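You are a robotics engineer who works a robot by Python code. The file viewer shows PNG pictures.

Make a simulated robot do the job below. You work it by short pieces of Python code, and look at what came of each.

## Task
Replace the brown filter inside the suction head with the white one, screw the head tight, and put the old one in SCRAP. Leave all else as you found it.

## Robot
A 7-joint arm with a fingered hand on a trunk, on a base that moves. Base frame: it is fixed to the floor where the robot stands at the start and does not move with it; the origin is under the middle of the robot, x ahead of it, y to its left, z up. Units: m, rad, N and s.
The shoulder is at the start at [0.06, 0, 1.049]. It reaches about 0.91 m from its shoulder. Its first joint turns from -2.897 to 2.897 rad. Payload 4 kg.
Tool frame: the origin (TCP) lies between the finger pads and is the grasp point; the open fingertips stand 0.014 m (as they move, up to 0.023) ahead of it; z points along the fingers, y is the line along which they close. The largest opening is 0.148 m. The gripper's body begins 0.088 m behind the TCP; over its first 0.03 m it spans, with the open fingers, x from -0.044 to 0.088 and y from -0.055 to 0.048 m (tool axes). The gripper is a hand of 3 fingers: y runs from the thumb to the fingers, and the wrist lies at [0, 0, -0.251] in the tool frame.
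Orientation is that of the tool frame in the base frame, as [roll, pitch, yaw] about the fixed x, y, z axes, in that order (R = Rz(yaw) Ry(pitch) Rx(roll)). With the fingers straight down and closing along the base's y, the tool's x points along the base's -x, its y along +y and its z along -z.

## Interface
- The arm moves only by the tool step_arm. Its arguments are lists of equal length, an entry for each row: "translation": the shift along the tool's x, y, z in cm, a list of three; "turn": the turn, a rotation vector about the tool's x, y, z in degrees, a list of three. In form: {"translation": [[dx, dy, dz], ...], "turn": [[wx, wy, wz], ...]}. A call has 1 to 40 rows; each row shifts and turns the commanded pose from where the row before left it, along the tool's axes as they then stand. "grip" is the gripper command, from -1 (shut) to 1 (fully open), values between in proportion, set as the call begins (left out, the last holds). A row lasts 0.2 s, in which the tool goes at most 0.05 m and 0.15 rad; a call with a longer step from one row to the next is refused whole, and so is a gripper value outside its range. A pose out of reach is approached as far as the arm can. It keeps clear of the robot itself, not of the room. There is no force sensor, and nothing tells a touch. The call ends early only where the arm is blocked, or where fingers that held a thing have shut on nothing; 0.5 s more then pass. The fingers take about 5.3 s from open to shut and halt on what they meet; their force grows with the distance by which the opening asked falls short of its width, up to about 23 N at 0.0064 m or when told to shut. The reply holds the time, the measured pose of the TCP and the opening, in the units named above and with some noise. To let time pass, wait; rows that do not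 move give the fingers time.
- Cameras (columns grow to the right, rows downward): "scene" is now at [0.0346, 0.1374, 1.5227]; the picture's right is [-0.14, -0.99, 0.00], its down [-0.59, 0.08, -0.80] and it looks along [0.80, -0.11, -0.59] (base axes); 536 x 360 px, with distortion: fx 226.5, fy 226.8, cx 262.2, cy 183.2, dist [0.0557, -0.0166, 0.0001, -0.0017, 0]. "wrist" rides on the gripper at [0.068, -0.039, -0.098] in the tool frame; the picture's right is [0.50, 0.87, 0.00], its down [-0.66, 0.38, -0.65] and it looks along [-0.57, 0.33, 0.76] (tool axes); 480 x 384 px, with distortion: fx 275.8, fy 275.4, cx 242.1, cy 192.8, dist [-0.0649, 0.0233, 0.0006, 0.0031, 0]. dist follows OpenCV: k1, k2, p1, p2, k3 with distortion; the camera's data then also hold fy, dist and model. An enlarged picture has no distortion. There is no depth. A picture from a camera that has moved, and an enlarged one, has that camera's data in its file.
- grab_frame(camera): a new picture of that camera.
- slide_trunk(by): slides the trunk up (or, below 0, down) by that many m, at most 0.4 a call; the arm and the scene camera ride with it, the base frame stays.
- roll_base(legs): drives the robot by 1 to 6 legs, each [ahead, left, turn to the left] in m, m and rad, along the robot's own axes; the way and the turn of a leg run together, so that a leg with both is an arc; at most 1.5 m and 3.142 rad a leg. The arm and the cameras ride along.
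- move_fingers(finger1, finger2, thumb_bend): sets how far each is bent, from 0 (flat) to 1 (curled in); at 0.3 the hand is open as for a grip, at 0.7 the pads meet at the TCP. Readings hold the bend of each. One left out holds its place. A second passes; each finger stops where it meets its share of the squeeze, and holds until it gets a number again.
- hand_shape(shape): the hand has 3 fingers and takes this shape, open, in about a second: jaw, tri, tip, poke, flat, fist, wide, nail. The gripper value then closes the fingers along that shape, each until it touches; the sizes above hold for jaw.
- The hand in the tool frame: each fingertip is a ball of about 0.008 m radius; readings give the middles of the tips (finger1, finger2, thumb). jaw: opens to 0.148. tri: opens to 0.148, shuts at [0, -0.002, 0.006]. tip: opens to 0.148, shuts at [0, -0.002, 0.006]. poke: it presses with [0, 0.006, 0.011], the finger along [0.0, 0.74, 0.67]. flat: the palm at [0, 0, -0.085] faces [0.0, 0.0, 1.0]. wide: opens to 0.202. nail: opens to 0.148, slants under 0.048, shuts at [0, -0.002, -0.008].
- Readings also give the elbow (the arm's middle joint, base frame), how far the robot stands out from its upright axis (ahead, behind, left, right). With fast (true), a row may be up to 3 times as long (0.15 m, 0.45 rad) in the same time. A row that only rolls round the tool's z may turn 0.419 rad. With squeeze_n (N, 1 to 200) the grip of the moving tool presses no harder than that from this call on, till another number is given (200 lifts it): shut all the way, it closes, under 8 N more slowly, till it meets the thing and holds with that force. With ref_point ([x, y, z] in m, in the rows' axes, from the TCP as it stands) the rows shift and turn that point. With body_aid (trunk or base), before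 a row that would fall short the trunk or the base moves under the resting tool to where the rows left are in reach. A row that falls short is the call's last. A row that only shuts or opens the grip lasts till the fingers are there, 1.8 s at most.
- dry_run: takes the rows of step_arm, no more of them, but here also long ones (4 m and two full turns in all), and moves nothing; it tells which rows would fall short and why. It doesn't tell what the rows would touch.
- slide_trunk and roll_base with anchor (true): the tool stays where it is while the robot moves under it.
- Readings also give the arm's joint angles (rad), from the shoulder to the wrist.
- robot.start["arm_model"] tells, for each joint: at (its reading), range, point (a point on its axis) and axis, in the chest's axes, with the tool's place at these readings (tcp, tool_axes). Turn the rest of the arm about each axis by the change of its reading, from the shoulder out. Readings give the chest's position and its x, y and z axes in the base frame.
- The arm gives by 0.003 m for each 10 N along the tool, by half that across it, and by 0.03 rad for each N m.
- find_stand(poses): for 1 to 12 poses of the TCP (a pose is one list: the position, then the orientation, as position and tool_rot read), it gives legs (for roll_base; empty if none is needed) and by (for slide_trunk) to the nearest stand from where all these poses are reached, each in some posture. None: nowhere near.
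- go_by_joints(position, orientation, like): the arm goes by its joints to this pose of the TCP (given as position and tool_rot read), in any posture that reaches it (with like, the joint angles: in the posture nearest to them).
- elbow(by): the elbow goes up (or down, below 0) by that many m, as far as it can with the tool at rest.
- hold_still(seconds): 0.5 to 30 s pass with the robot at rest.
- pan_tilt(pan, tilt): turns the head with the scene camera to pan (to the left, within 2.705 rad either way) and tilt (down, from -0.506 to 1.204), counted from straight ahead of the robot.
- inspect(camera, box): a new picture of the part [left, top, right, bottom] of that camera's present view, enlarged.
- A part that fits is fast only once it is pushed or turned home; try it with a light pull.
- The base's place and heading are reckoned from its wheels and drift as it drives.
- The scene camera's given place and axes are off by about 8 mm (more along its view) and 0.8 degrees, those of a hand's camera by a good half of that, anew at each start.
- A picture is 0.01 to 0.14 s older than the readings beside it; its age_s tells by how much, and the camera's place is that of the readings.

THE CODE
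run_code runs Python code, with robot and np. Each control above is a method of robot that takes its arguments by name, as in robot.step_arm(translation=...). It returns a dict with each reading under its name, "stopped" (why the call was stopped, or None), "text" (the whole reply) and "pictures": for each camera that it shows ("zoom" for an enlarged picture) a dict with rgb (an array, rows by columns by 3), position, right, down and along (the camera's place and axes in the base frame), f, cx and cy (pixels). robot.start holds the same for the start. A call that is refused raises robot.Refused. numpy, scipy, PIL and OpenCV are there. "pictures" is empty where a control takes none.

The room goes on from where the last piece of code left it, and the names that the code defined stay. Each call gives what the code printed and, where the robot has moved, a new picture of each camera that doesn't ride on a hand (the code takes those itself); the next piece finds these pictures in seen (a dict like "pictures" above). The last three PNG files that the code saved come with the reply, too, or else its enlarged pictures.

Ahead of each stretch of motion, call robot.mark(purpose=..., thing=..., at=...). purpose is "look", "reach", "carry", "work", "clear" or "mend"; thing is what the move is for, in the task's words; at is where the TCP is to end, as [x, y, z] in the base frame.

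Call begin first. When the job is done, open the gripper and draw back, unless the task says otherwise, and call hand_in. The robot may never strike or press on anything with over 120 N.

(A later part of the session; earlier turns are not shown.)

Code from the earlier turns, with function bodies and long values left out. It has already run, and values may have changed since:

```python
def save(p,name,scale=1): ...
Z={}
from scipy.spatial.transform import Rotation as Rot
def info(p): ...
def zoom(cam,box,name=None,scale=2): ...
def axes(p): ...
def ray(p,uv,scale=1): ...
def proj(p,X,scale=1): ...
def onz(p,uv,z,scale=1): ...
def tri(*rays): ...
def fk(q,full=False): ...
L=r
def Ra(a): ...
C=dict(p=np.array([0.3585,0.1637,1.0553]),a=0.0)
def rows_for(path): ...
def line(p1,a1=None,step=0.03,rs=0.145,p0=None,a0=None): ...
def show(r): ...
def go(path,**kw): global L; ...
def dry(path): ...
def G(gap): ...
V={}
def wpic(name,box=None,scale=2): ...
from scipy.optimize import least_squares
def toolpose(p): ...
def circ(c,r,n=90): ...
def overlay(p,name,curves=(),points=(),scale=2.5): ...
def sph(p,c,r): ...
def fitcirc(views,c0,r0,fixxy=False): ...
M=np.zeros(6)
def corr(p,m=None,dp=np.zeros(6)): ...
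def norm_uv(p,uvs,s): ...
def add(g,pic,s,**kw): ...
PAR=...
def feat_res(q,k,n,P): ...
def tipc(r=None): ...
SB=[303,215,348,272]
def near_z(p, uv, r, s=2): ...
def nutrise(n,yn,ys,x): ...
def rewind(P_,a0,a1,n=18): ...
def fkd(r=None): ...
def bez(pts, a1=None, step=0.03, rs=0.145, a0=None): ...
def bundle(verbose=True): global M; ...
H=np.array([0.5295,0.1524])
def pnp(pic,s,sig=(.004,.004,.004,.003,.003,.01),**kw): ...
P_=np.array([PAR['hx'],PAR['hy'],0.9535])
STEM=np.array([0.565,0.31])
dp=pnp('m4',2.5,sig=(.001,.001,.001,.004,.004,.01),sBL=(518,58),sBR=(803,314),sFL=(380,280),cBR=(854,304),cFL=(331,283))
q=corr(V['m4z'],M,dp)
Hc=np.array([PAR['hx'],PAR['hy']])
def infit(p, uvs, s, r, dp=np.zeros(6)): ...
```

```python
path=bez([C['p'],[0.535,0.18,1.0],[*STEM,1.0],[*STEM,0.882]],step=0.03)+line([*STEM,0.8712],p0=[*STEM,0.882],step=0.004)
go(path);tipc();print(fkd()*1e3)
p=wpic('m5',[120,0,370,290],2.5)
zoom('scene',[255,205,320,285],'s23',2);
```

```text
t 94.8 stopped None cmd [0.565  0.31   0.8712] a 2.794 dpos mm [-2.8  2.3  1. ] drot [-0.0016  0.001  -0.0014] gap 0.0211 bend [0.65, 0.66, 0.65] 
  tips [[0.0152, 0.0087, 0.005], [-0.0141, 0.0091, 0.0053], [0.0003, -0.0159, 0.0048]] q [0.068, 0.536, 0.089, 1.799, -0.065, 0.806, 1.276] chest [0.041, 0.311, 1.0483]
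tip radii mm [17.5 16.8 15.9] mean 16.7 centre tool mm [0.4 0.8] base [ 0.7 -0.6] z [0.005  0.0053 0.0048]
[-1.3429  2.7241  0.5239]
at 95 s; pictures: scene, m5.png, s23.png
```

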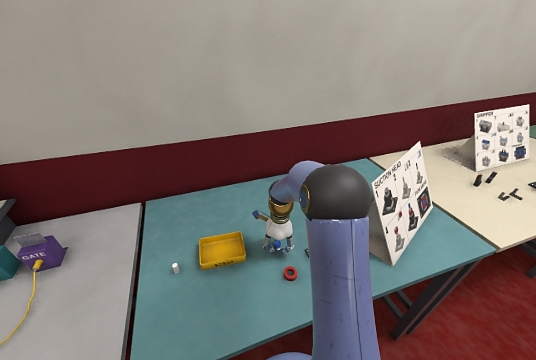

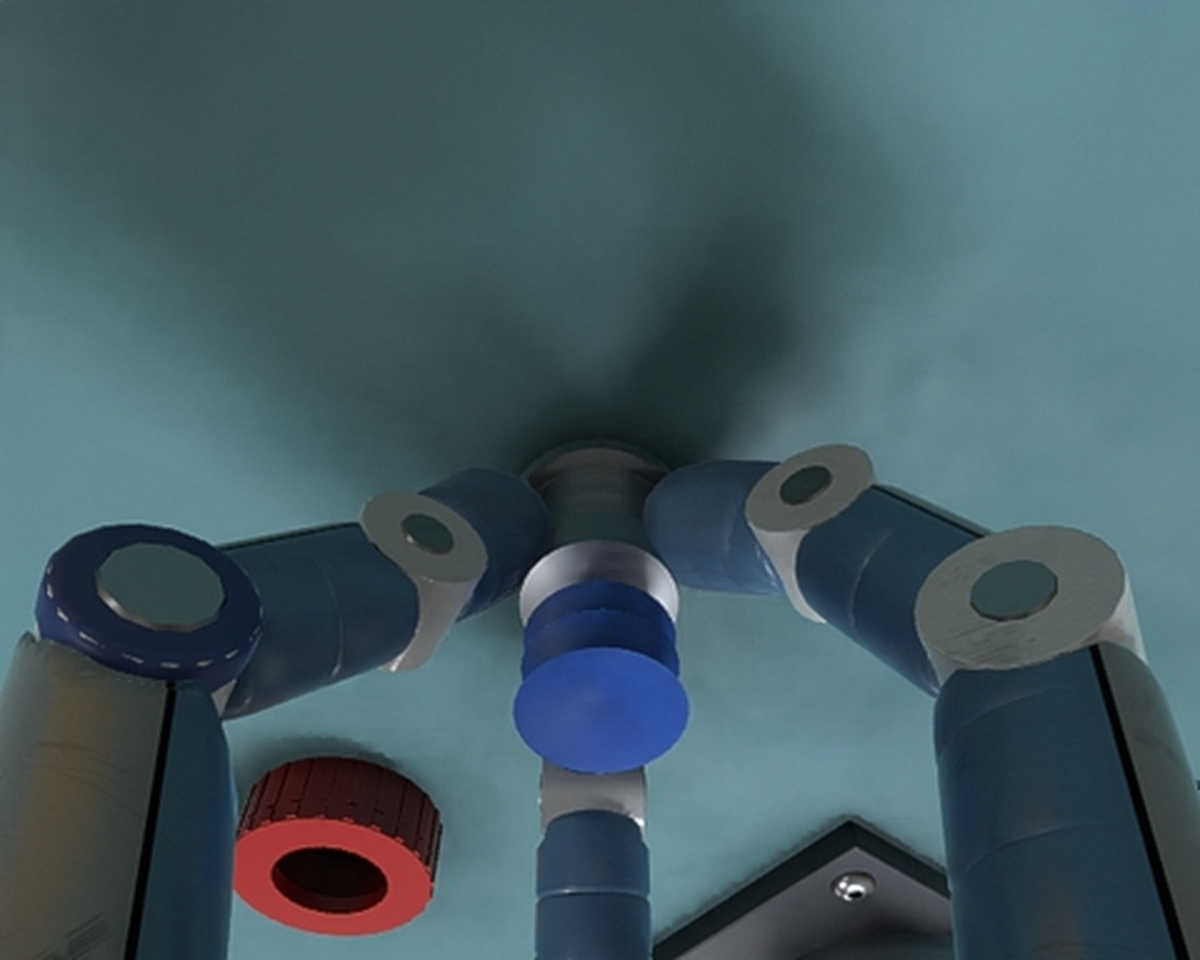

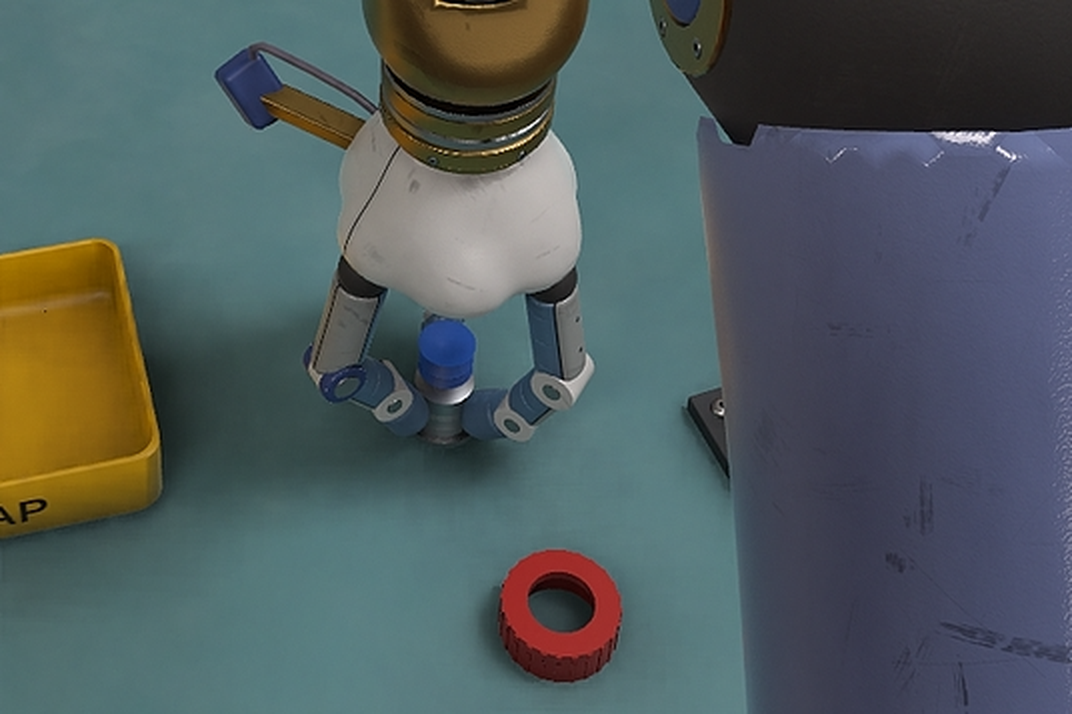

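```python
robot.mark(purpose='clear',thing='cup stem of the suction head',at=[*STEM,0.93])
go([(C['p'],C['a'])],grip=G(0.040))
p=wpic('stem_tab',[120,0,370,290],2.5)
robot.mark(purpose='reach',thing='brown filter',at=[*Hc,0.9455])
path=bez([C['p'],[*STEM,0.98],[*STEM,1.02],[*Hc,1.02],[*Hc,1.02],[*Hc,0.951]],step=0.03)
print(np.array([q[0] for q in path]))
go(path);print(fkd()*1e3)
p=wpic('f1',[120,0,370,290],2.5);p=wpic('f1z',[182,110,302,210],2)
zoom('scene',SB,'s24',2);
```

```text
t 96.3 stopped None cmd [0.565  0.31   0.8712] a 2.794 dpos mm [-2.8  2.3  1.3] drot [-0.0016  0.001  -0.0014] gap 0.0396 bend [0.59, 0.6, 0.59] 
  tips [[0.0249, 0.0136, 0.0066], [-0.0242, 0.0136, 0.0057], [0.0004, -0.028, 0.0055]] q [0.068, 0.534, 0.089, 1.799, -0.065, 0.806, 1.276] chest [0.041, 0.311, 1.0483]
[[0.565  0.31   0.8827]
 [0.5649 0.3095 0.9058]
 [0.5642 0.3066 0.9344]
 [0.5622 0.2978 0.9617]
 [0.5583 0.2804 0.9841]
 [0.5529 0.2564 0.999 ]
 [0.5468 0.2295 1.0073]
 [0.5404 0.2016 1.01  ]
 [0.5342 0.174  1.0054]
 [0.5299 0.1553 0.9854]
 [0.5293 0.1526 0.9625]
 [0.5293 0.1525 0.951 ]]
t 99.2 stopped None cmd [0.5293 0.1525 0.951 ] a 2.794 dpos mm [-3.8  1.8 -1. ] drot [-0.0016  0.001  -0.0014] gap 0.0401 bend [0.59, 0.6, 0.59] 
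  tips [[0.0249, 0.0136, 0.0066], [-0.0242, 0.0136, 0.0057], [0.0004, -0.028, 0.0055]] q [0.346, 0.389, -0.016, 1.756, 0.007, 0.993, 0.859] chest [0.0409, 0.311, 1.0483]
[-3.1933  0.5502 -0.6608]
at 99 s; pictures: scene, f1.png, f1z.png, s24.png
```

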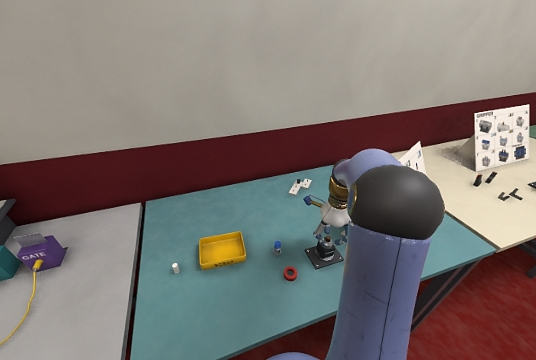

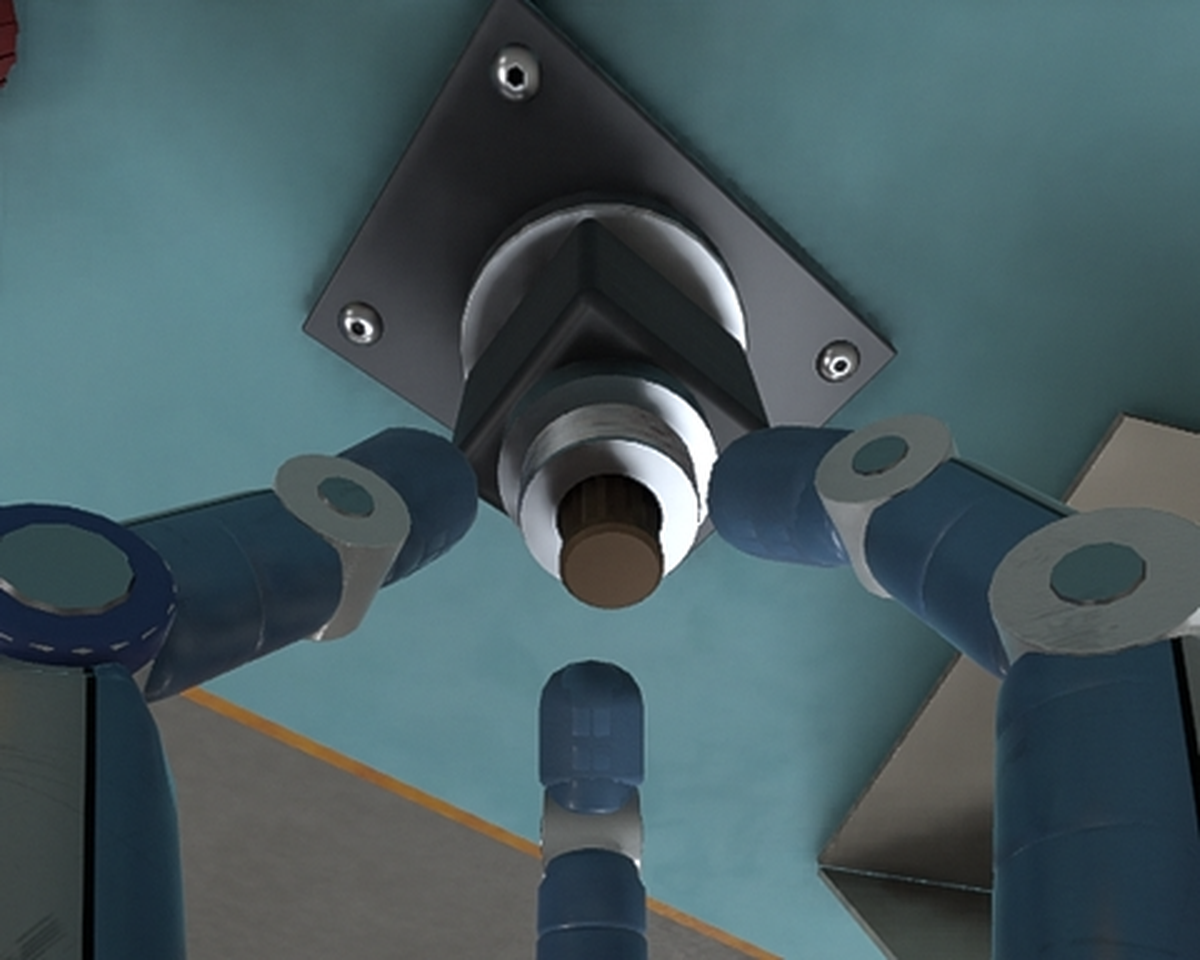

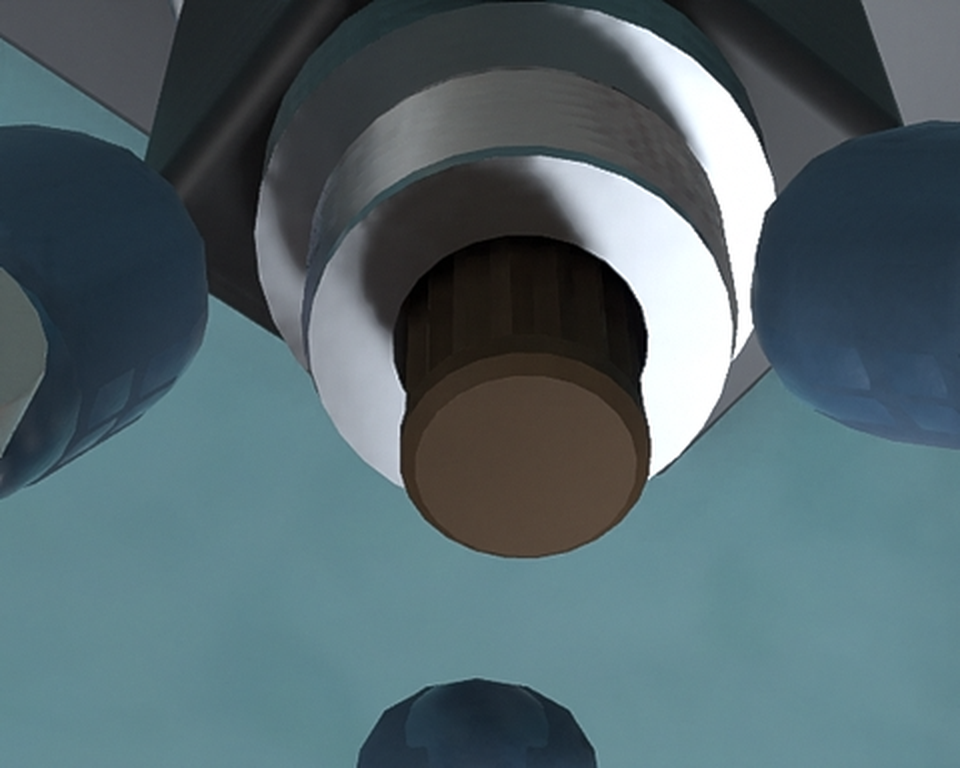

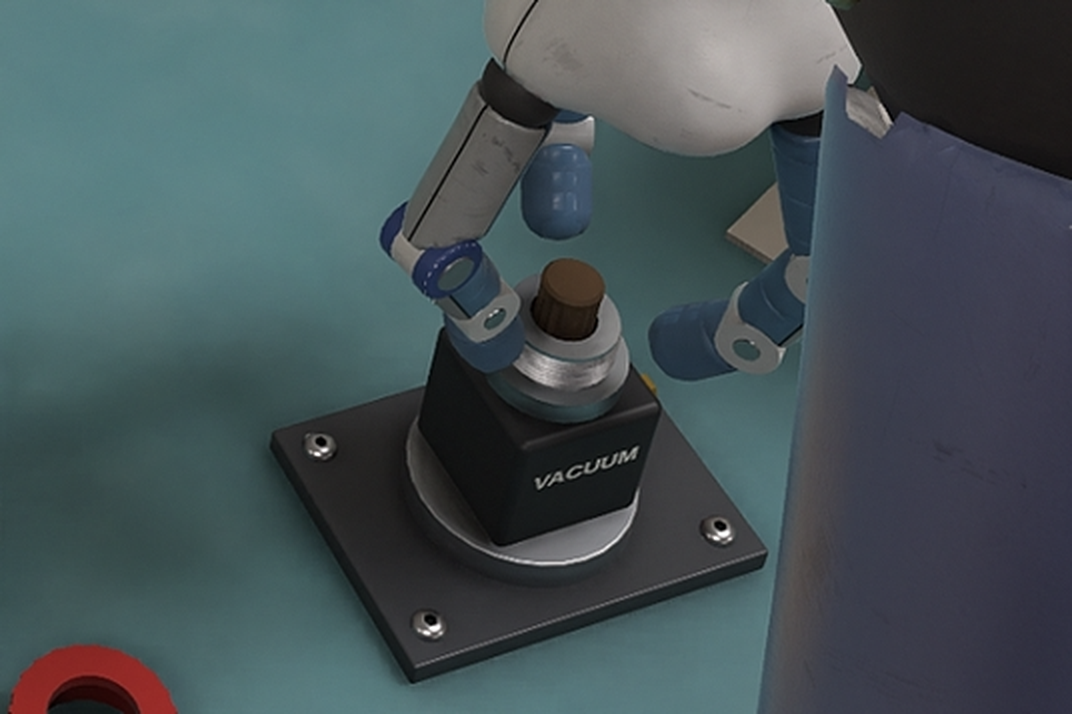

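```python
dp=pnp('f1',2.5,sig=(.004,.004,.002,.003,.003,.01),sBL=(515,76),sBR=(840,365),sFL=(358,327),cBR=(898,351),cFL=(302,328))
q=corr(V['f1z'],M,dp)
neck=[(308,335),(335,247),(410,180),(520,155),(625,177),(705,245),(734,330),(705,425),(335,425),(390,479)]
bore=[(393,335),(410,287),(460,249),(520,235),(580,247),(630,285),(648,335)]
ftop=[(415,464),(447,401),(525,375),(604,401),(637,464),(604,527),(525,553),(447,527)]
print('neck',fitcirc([(q,neck,2)],np.r_[Hc,0.932],0.015,True))
print('bore',fitcirc([(q,bore,2)],np.r_[Hc,0.932],0.009,True))
print('ftop',fitcirc([(q,ftop,2)],np.r_[Hc,0.944],0.007,True))
print('frim',fitcirc([(q,[(400,452),(436,381),(525,352),(613,381),(650,452)],2)],np.r_[Hc,0.944],0.008,True))
print('stem on table',infit(V['stem_tab'],[(512,710),(538,665),(600,647),(662,665),(688,710),(662,755),(600,773),(538,755)],2.5,PAR['cup_r']))
save(V['stem_tab'],'stem_tab.png',2.5)
```

```text
f1 true-cmd (mm,mrad) [-3.6 -0.1  0.3 -0.7  0.8 -4. ] sd [0.3 0.3 0.3 2.8 2.7 1.4] rms 0.64
neck (array([0.5293, 0.1525, 0.9321, 0.0146]), array([-0.32, -0.2 , -0.05, -0.07,  0.1 ,  0.19,  0.39,  0.42, -0.28, -0.18]))
bore (array([0.5293, 0.1525, 0.9324, 0.0088]), array([-0.37, -0.16, -0.16,  0.02,  0.14,  0.29,  0.25]))
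ftop (array([0.5293, 0.1525, 0.9461, 0.007 ]), array([-0.4 , -0.21, -0.02,  0.24,  0.47,  0.35, -0.05, -0.36]))
frim (array([0.5293, 0.1525, 0.9452, 0.008 ]), array([-0.42, -0.15,  0.  ,  0.22,  0.35]))
stem on table (array([0.0018, 0.0005, 0.0243]), array([-0.08,  0.07,  0.05, -0.02, -0.09,  0.06,  0.05, -0.03]))
at 99 s; pictures: stem_tab.png
```

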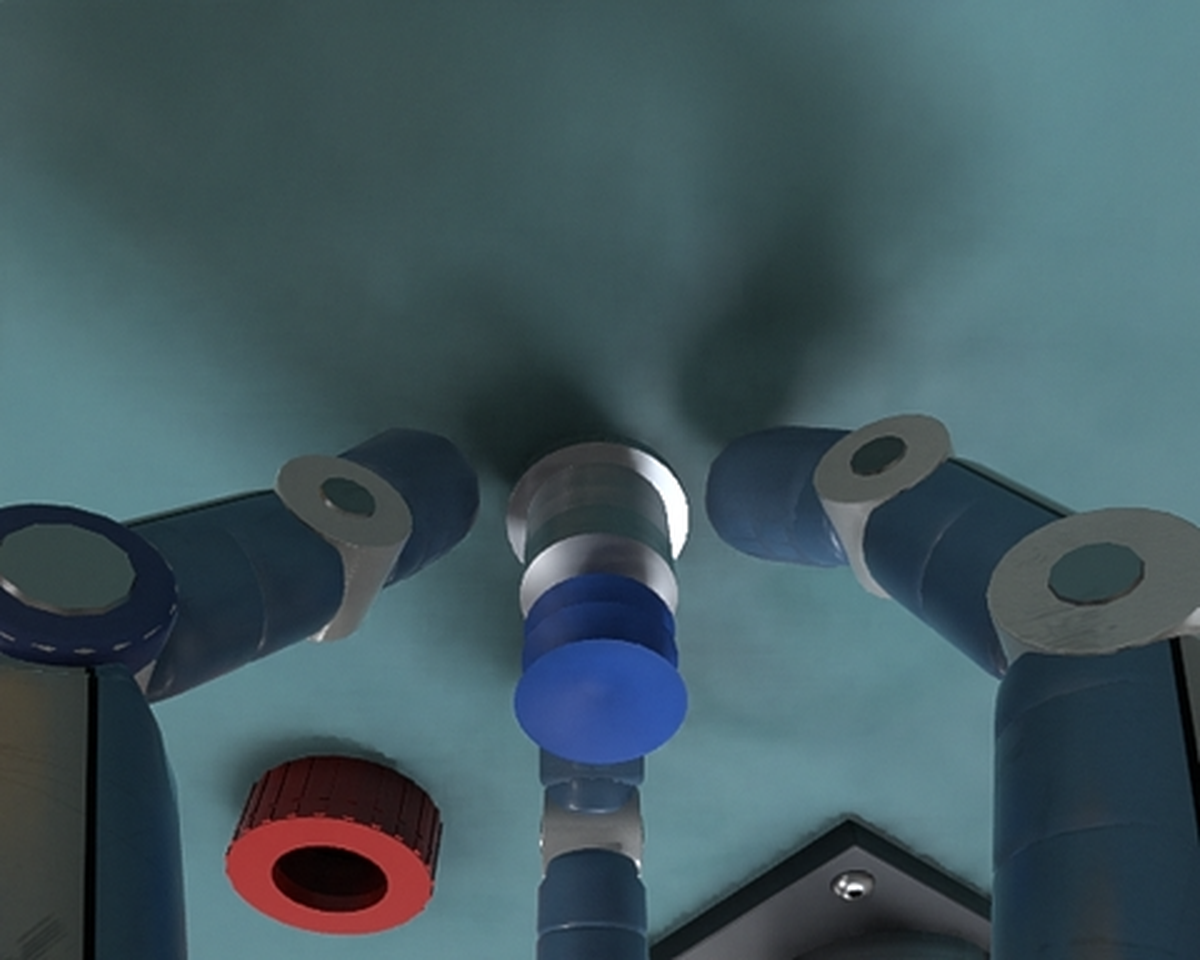

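```python
PAR.update(neck_z=0.932,neck_r=0.0146,bore_z=0.932,bore_r=0.0088)
for n in ('f1','f1z'): V[n]['cp']=V[n]['cp']+[-0.0036,0,0]
for n in ('m4','m4z'): V[n]['cp']=V[n]['cp']+[-0.0015,0.0005,0.001]
V['m2']['cp']=V['m2']['cp']+[0.0022,-0.0011,0]
add('f1','f1',2.5,sBL=(515,76),sBR=(840,365),sFL=(358,327),cBR=(898,351),cFL=(302,328));add('f1','f1z',2,neck=neck,bore=bore)
add('m4','m4',2.5,sBL=(518,58),sBR=(803,314),sFL=(380,280),cBR=(854,304),cFL=(331,283));add('m4','m4z',2,neck=[(345,350),(370,277),(425,232),(490,221),(560,236),(615,282),(638,352)],bore=[(405,360),(420,317),(455,290),(492,282),(530,290),(563,317),(579,360)])
add('m2','m2',2.5,sBL=(488,90),sBR=(813,372),sFL=(337,335),cBR=(870,359),cFL=(282,336))
bundle()
Hc=np.array([PAR['hx'],PAR['hy']])
C['p']+=np.array([-0.002,0.0005,0])
go(line([Hc[0]+0.0016,Hc[1]+0.0004,0.9460],step=0.002),grip=G(0.025));print(fkd()*1e3)
p=wpic('f2',[120,0,370,290],2.5);p=wpic('f2z',[182,110,302,210],2)
zoom('scene',SB,'s25',2);
```

```text
hx 0.5294(0.3), hy 0.1526(0.3), yaw 0.2029(4.7), zp 0.8572(0.7), zt 0.8502(0.5), zs 0.8605(0.7), ca 0.0398(0.2), cb 0.0548(0.3), sa 0.0302(0.1), sb 0.0453(0.2), nut_z 0.9388(0.7), nut_r 0.0213(0.1), nutb_z 0.9221(0.7), stem_z 0.9551(0.8), stem_r 0.0116(0.1), cup_z 0.9770(0.8), cup_r 0.0112(0.1), neck_z 0.9320(0.8), neck_r 0.0146(0.1), bore_z 0.9322(0.9), bore_r 0.0087(0.2)
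M [-0.0004  0.0017 -0.0055  0.0027  0.0057  0.0013] [0.0005 0.0007 0.0012 0.0015 0.0031 0.0036] rms 0.6099939457330744
f1 [-0.1  0.1  0.1 -1.7 -1.  -2.4]
m2 [-0.2 -0.3 -0.1 -0.8 -0.  -2.2]
m4 [-0.1 -0.1  0.5 -1.6 -1.9 -3. ]
v0 [ 2.6  1.3 -0.2 -0.7 -0.5 -0.7]
v1 [-0.   0.2  0.1 -0.4 -0.4 -0.6]
v16 [ 0.6 -1.1 -2.2 -0.8 -1.   4.3]
v2 [-0.1  0.5  1.1 -0.1 -0.9  0.8]
v3 [-0.2  0.2  0.4  1.4  0.4 -1.7]
v5 [ 0.2  0.5  0.3  0.9 -0.5  4.8]
v6 [-0.7  0.1 -0.  -0.8  2.3 -2.1]
v7 [ 1.  -0.4 -1.7 -3.1  0.9  3.7]
v8 [-0.1 -0.1  1.2  2.2 -0.6  2.1]
t 100.4 stopped None cmd [0.531 0.153 0.946] a 2.794 dpos mm [0.1 1.6 0.1] drot [-0.0016  0.001  -0.0014] gap 0.0249 bend [0.69, 0.69, 0.64] 
  tips [[0.0105, 0.0068, 0.0016], [-0.0118, 0.006, 0.0021], [0.0001, -0.0149, 0.0028]] q [0.34, 0.405, -0.016, 1.744, 0.007, 0.991, 0.864] chest [0.0409, 0.3109, 1.0483]
[-0.5054  1.1791  0.5523]
at 100 s; pictures: scene, f2.png, f2z.png, s25.png
```

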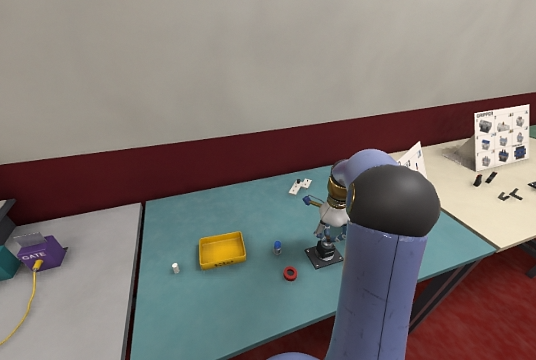

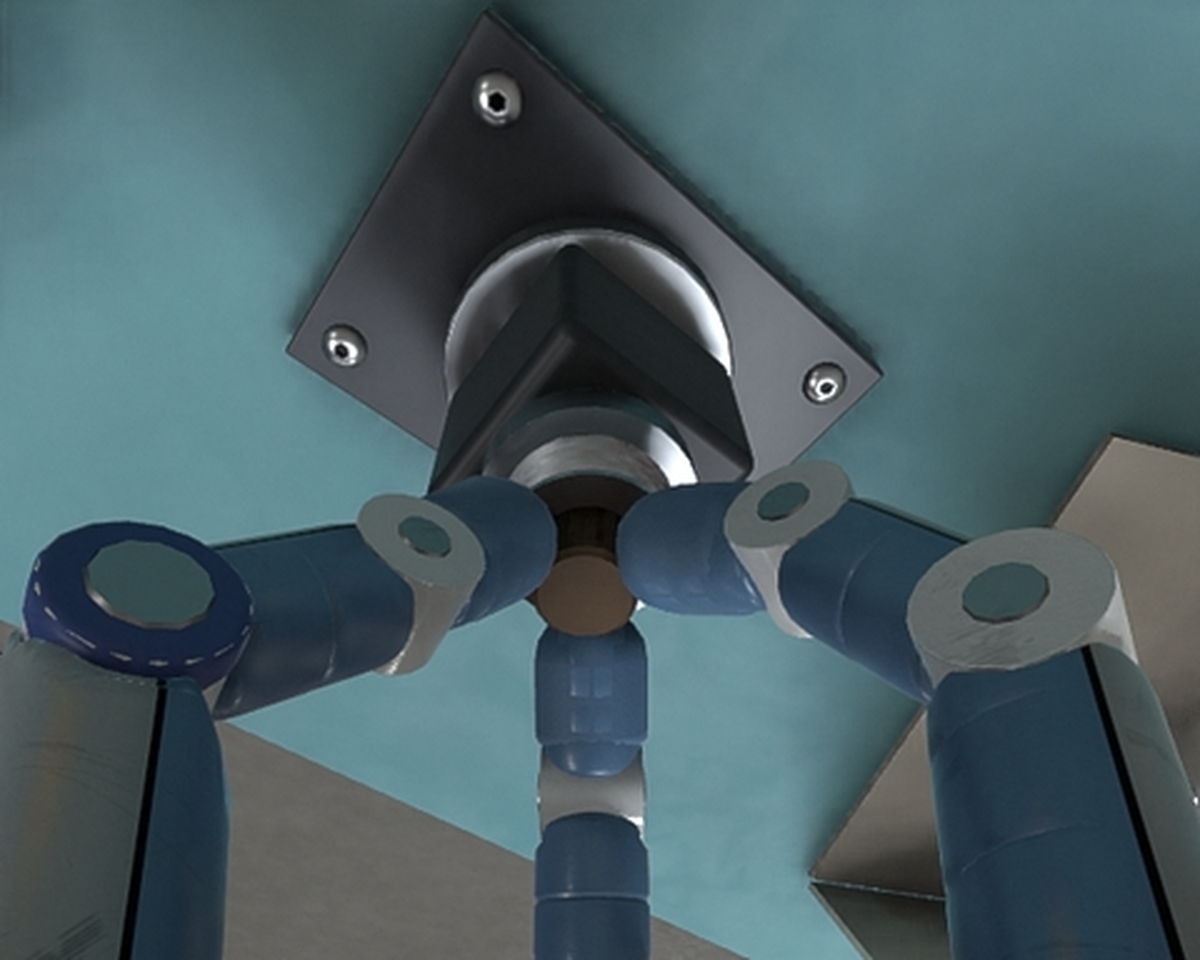

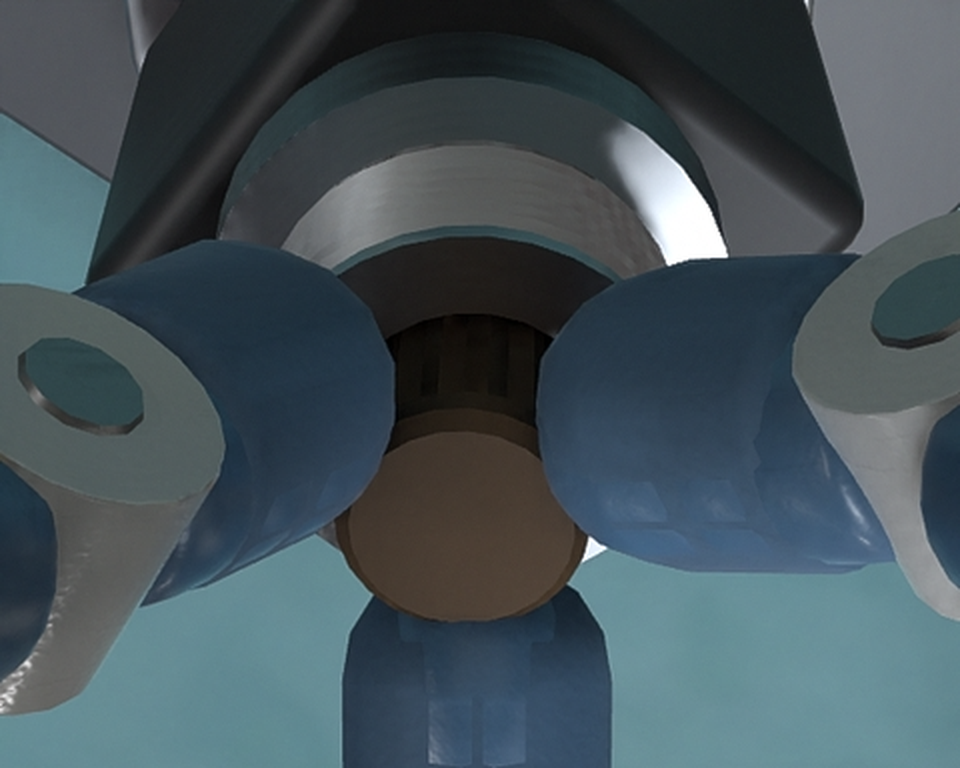

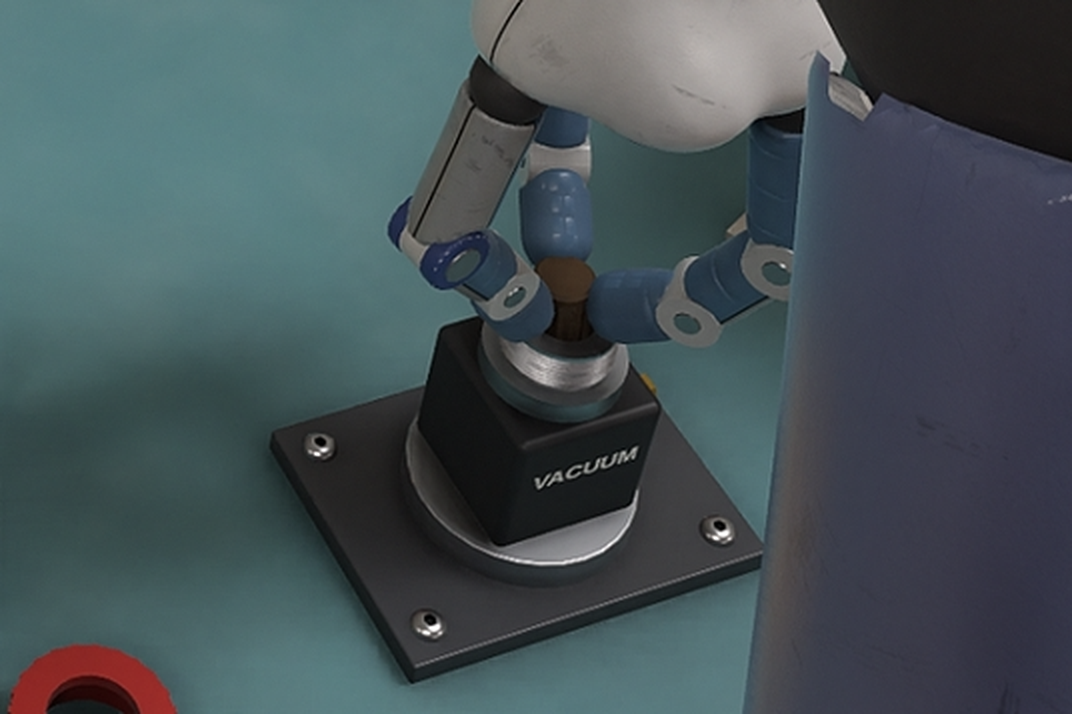

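```python
dp=pnp('f2',2.5,sig=(.004,.004,.002,.003,.003,.01),sBL=(497,102),sBR=(827,387),sFL=(341,350),cBR=(885,373),cFL=(285,351),cBL=(486,13),neck=[(586,474)],bore=[(586,506)])
def scal(p,s=2,**kw):
    ob=[(k,norm_uv(p,v,s)) for k,v in kw.items()]
    def mk(x):
        q=dict(p);q['position']=p['position']+x[:3];q['right'],q['down'],q['along']=(Rot.from_rotvec(x[3:]).as_matrix()@axes(p)).T;return q
    r=least_squares(lambda x:np.concatenate([x/np.array([.01]*3+[.015]*3)]+[3*feat_res(mk(x),k,n,PAR) for k,n in ob]),np.zeros(6),x_scale=1e-3)
    print(r.x,np.sqrt(np.mean(r.fun**2)));return mk(r.x)
SQ=scal(Z['s24'],sBL=(321,442),sFL=(429,619),sFR=(720,526),cFR=(766,550),cBL=(271,433),cFL=(415,666),cFLb=(412,684))
def sq(n): q=dict(SQ);q['rgb']=Z[n]['rgb'];return q
t=C['p']+dp[:3];Rt=Ra(C['a']);tips=[t+Rt@np.array(f_) for f_ in L['fingertips']];print(np.array(tips))
cs=[circ([*Hc,0.932],0.0146),circ([*Hc,0.946],0.007)]
overlay(sq('s25'),'o1',[sph(SQ,x,0.008) for x in tips]+cs,tips,scale=2.5)
q=corr(V['f2z'],M,dp);overlay(q,'o2',[sph(q,x,0.008) for x in tips]+cs,tips)
t=V['f1']['cp'];tips=[t+Rt@np.array(f_) for f_ in V['f1']['L']['fingertips']]
overlay(sq('s24'),'o3',[sph(SQ,x,0.008) for x in tips]+cs,tips,scale=2.5)
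```

```text
f2 true-cmd (mm,mrad) [-0.6  0.2  1.  -1.1 -1.4 -2.5] sd [0.2 0.2 0.2 2.1 2.3 1.3] rms 1.02
[-0.0135 -0.009   0.0071 -0.0083 -0.0052  0.0065] 0.9245666097889865
[[0.5426 0.1504 0.9454]
 [0.5214 0.1435 0.9449]
 [0.5254 0.1672 0.9442]]
at 100 s; pictures: o1.png, o2.png, o3.png
```

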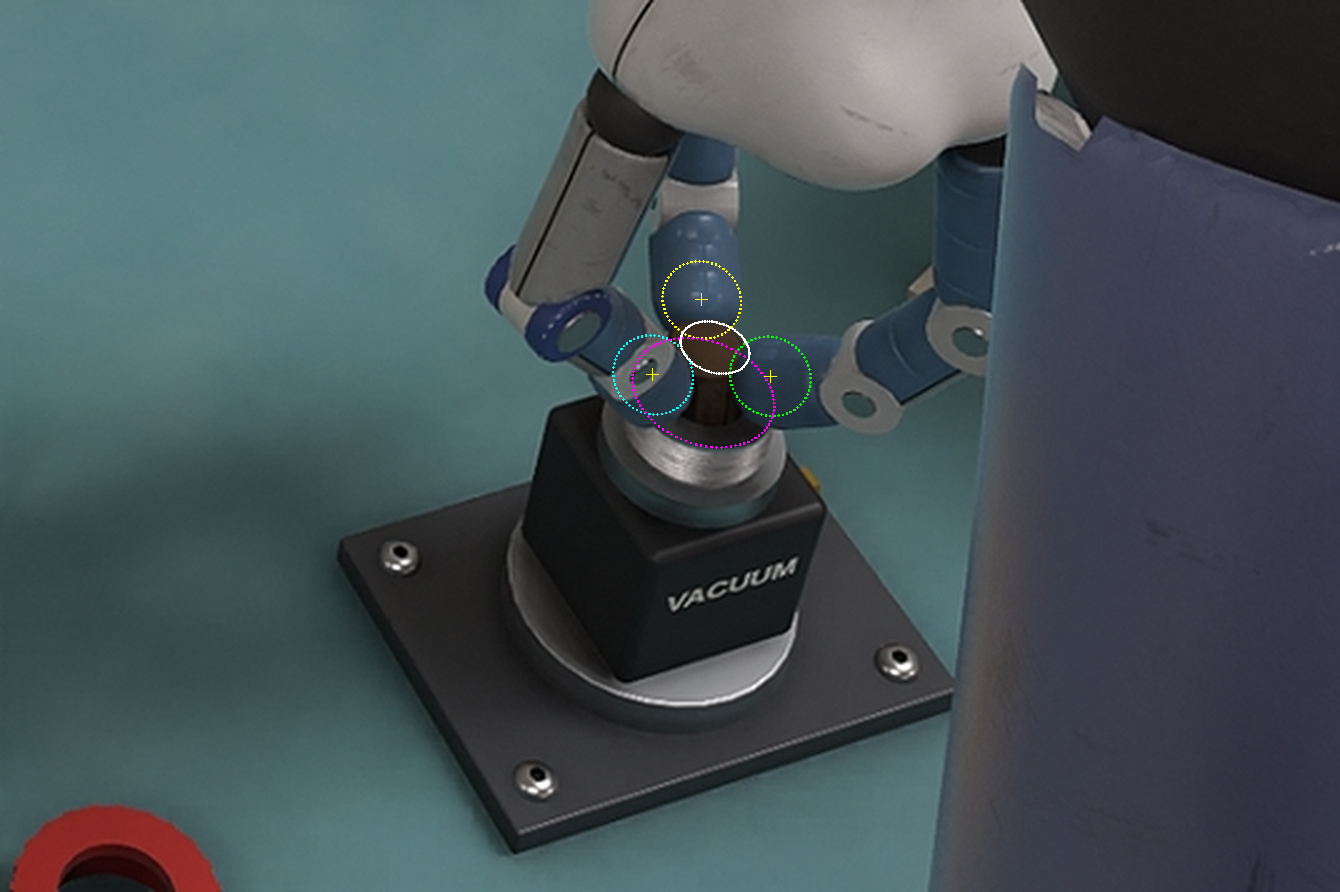

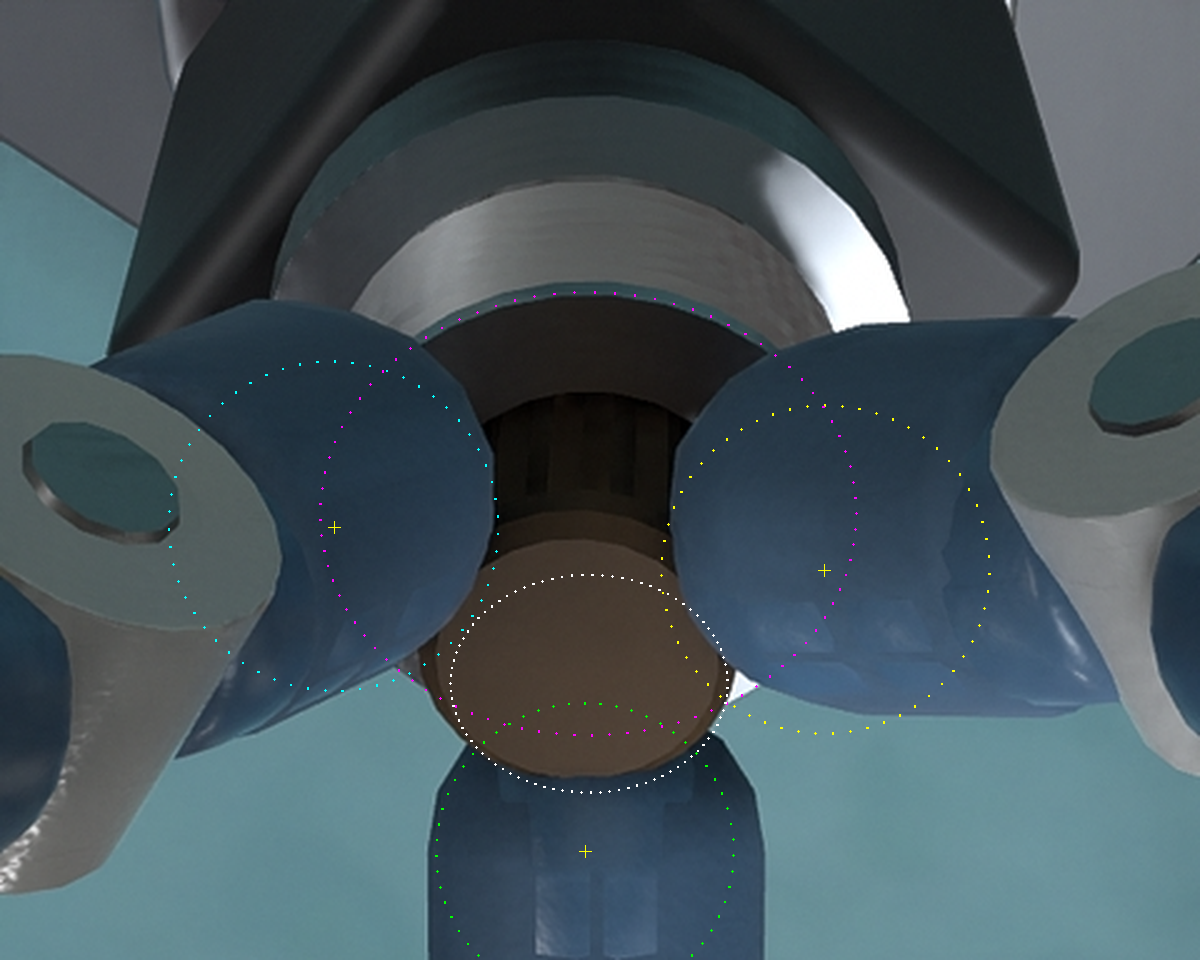

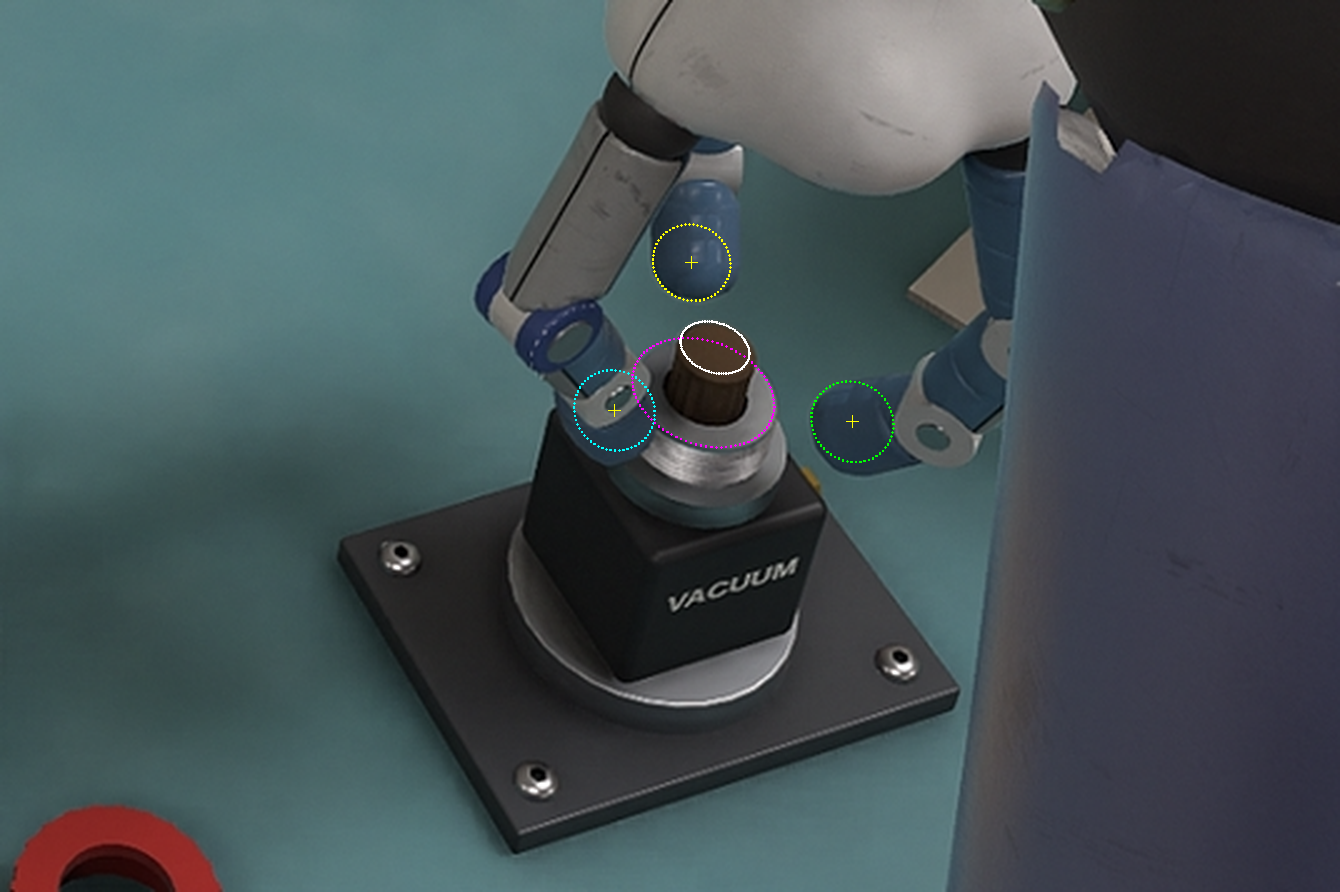

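```python
P_=C['p']+[-0.0006,-0.0003,0]
go([(P_,C['a'])]*4,grip=G(0.009),squeeze_n=10);tipc();print(fkd()*1e3)
p=wpic('f3z',[182,110,302,210],2)
zoom('scene',SB,'s26',2);
```

```text
t 101.3 stopped None cmd [0.5304 0.1527 0.946 ] a 2.794 dpos mm [0.7 0.3 0.8] drot [-0.0016  0.001  -0.0014] gap 0.0212 bend [0.68, 0.68, 0.65] 
  tips [[0.0111, 0.0064, 0.0034], [-0.0117, 0.0068, 0.0036], [-0.0005, -0.0144, 0.004]] q [0.34, 0.403, -0.016, 1.744, 0.007, 0.991, 0.864] chest [0.0408, 0.311, 1.0483]
tip radii mm [12.8 13.5 14.4] mean 13.6 centre tool mm [-0.4 -0.8] base [-0.7  0.6] z [0.0034 0.0036 0.004 ]
[0.2121 1.5609 1.516 ]
at 101 s; pictures: scene, f3z.png, s26.png
```

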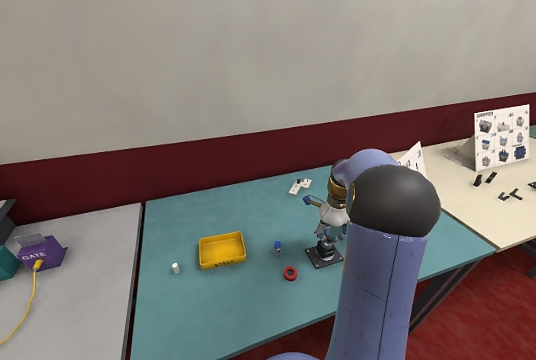

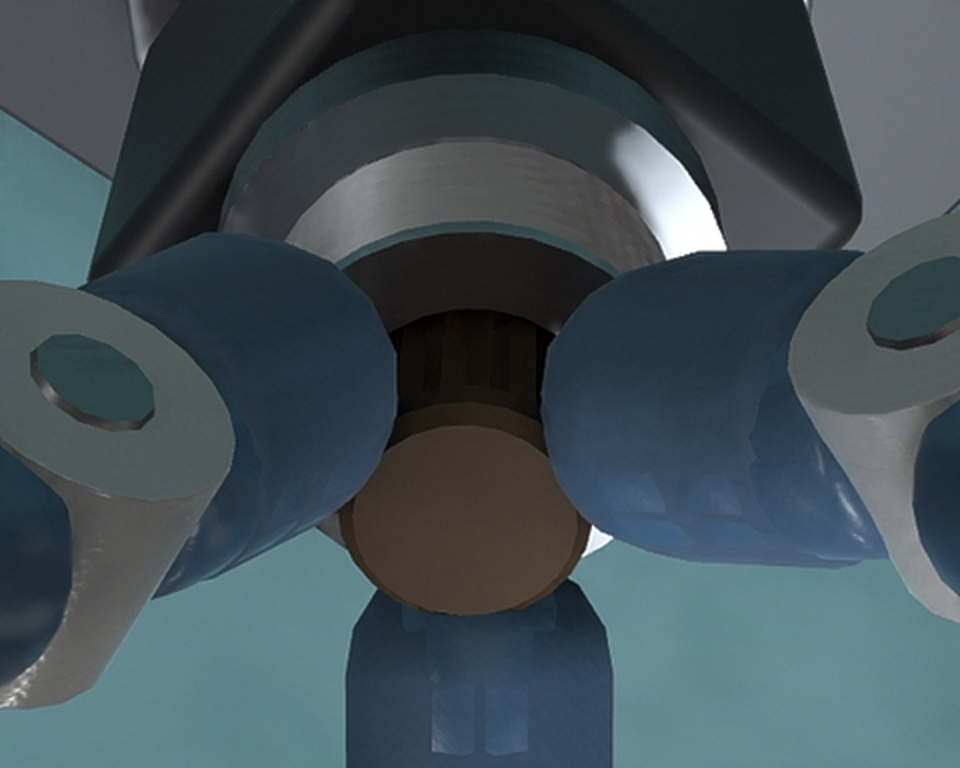

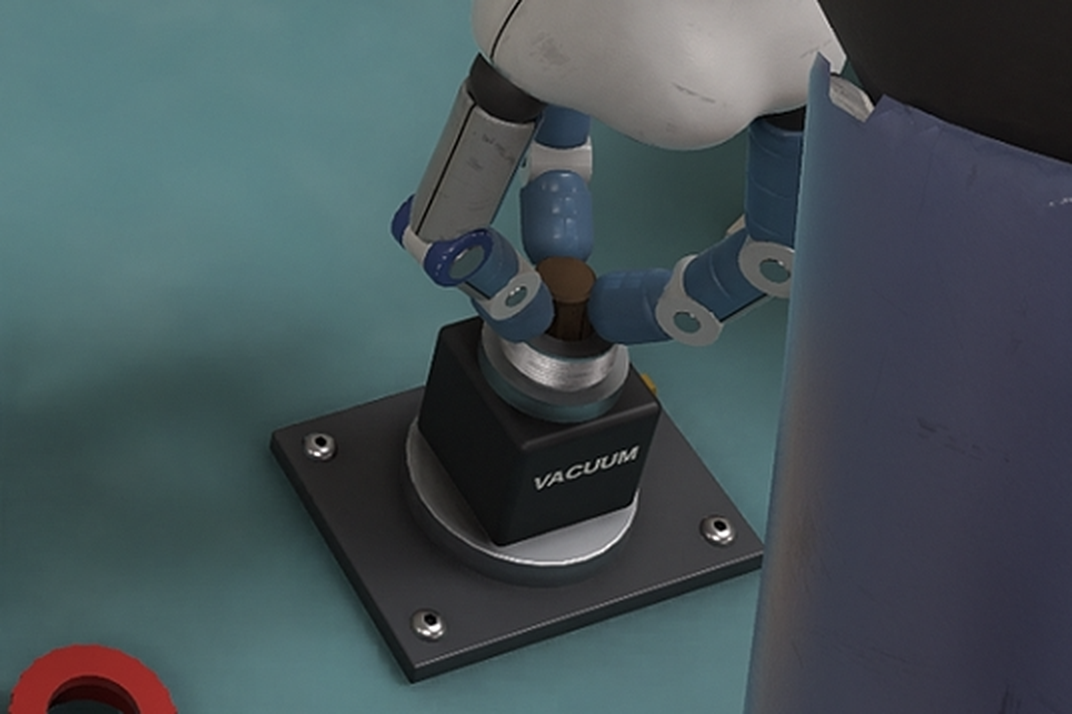

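```python
robot.mark(purpose='carry',thing='brown filter',at=[0.59,0.50,0.885])
go(line(C['p']+[0,0,0.032],step=0.004));tipc();print(fkd()*1e3)
p=wpic('f4z',[182,90,302,210],2)
zoom('scene',SB,'s27',2);
```

```text
t 103.3 stopped None cmd [0.5304 0.1527 0.978 ] a 2.794 dpos mm [-1.5  1.3  0.6] drot [-0.0016  0.002  -0.0014] gap 0.0211 bend [0.68, 0.68, 0.65] 
  tips [[0.0125, 0.0066, 0.0041], [-0.0117, 0.0068, 0.0036], [-0.0005, -0.0144, 0.004]] q [0.339, 0.365, -0.019, 1.698, 0.007, 1.075, 0.864] chest [0.0408, 0.311, 1.0483]
tip radii mm [14.1 13.5 14.4] mean 14.0 centre tool mm [ 0.3 -0.4] base [0.2 0.5] z [0.0041 0.0036 0.004 ]
[-0.1669  0.9551  0.5498]
at 103 s; pictures: scene, f4z.png, s27.png
```

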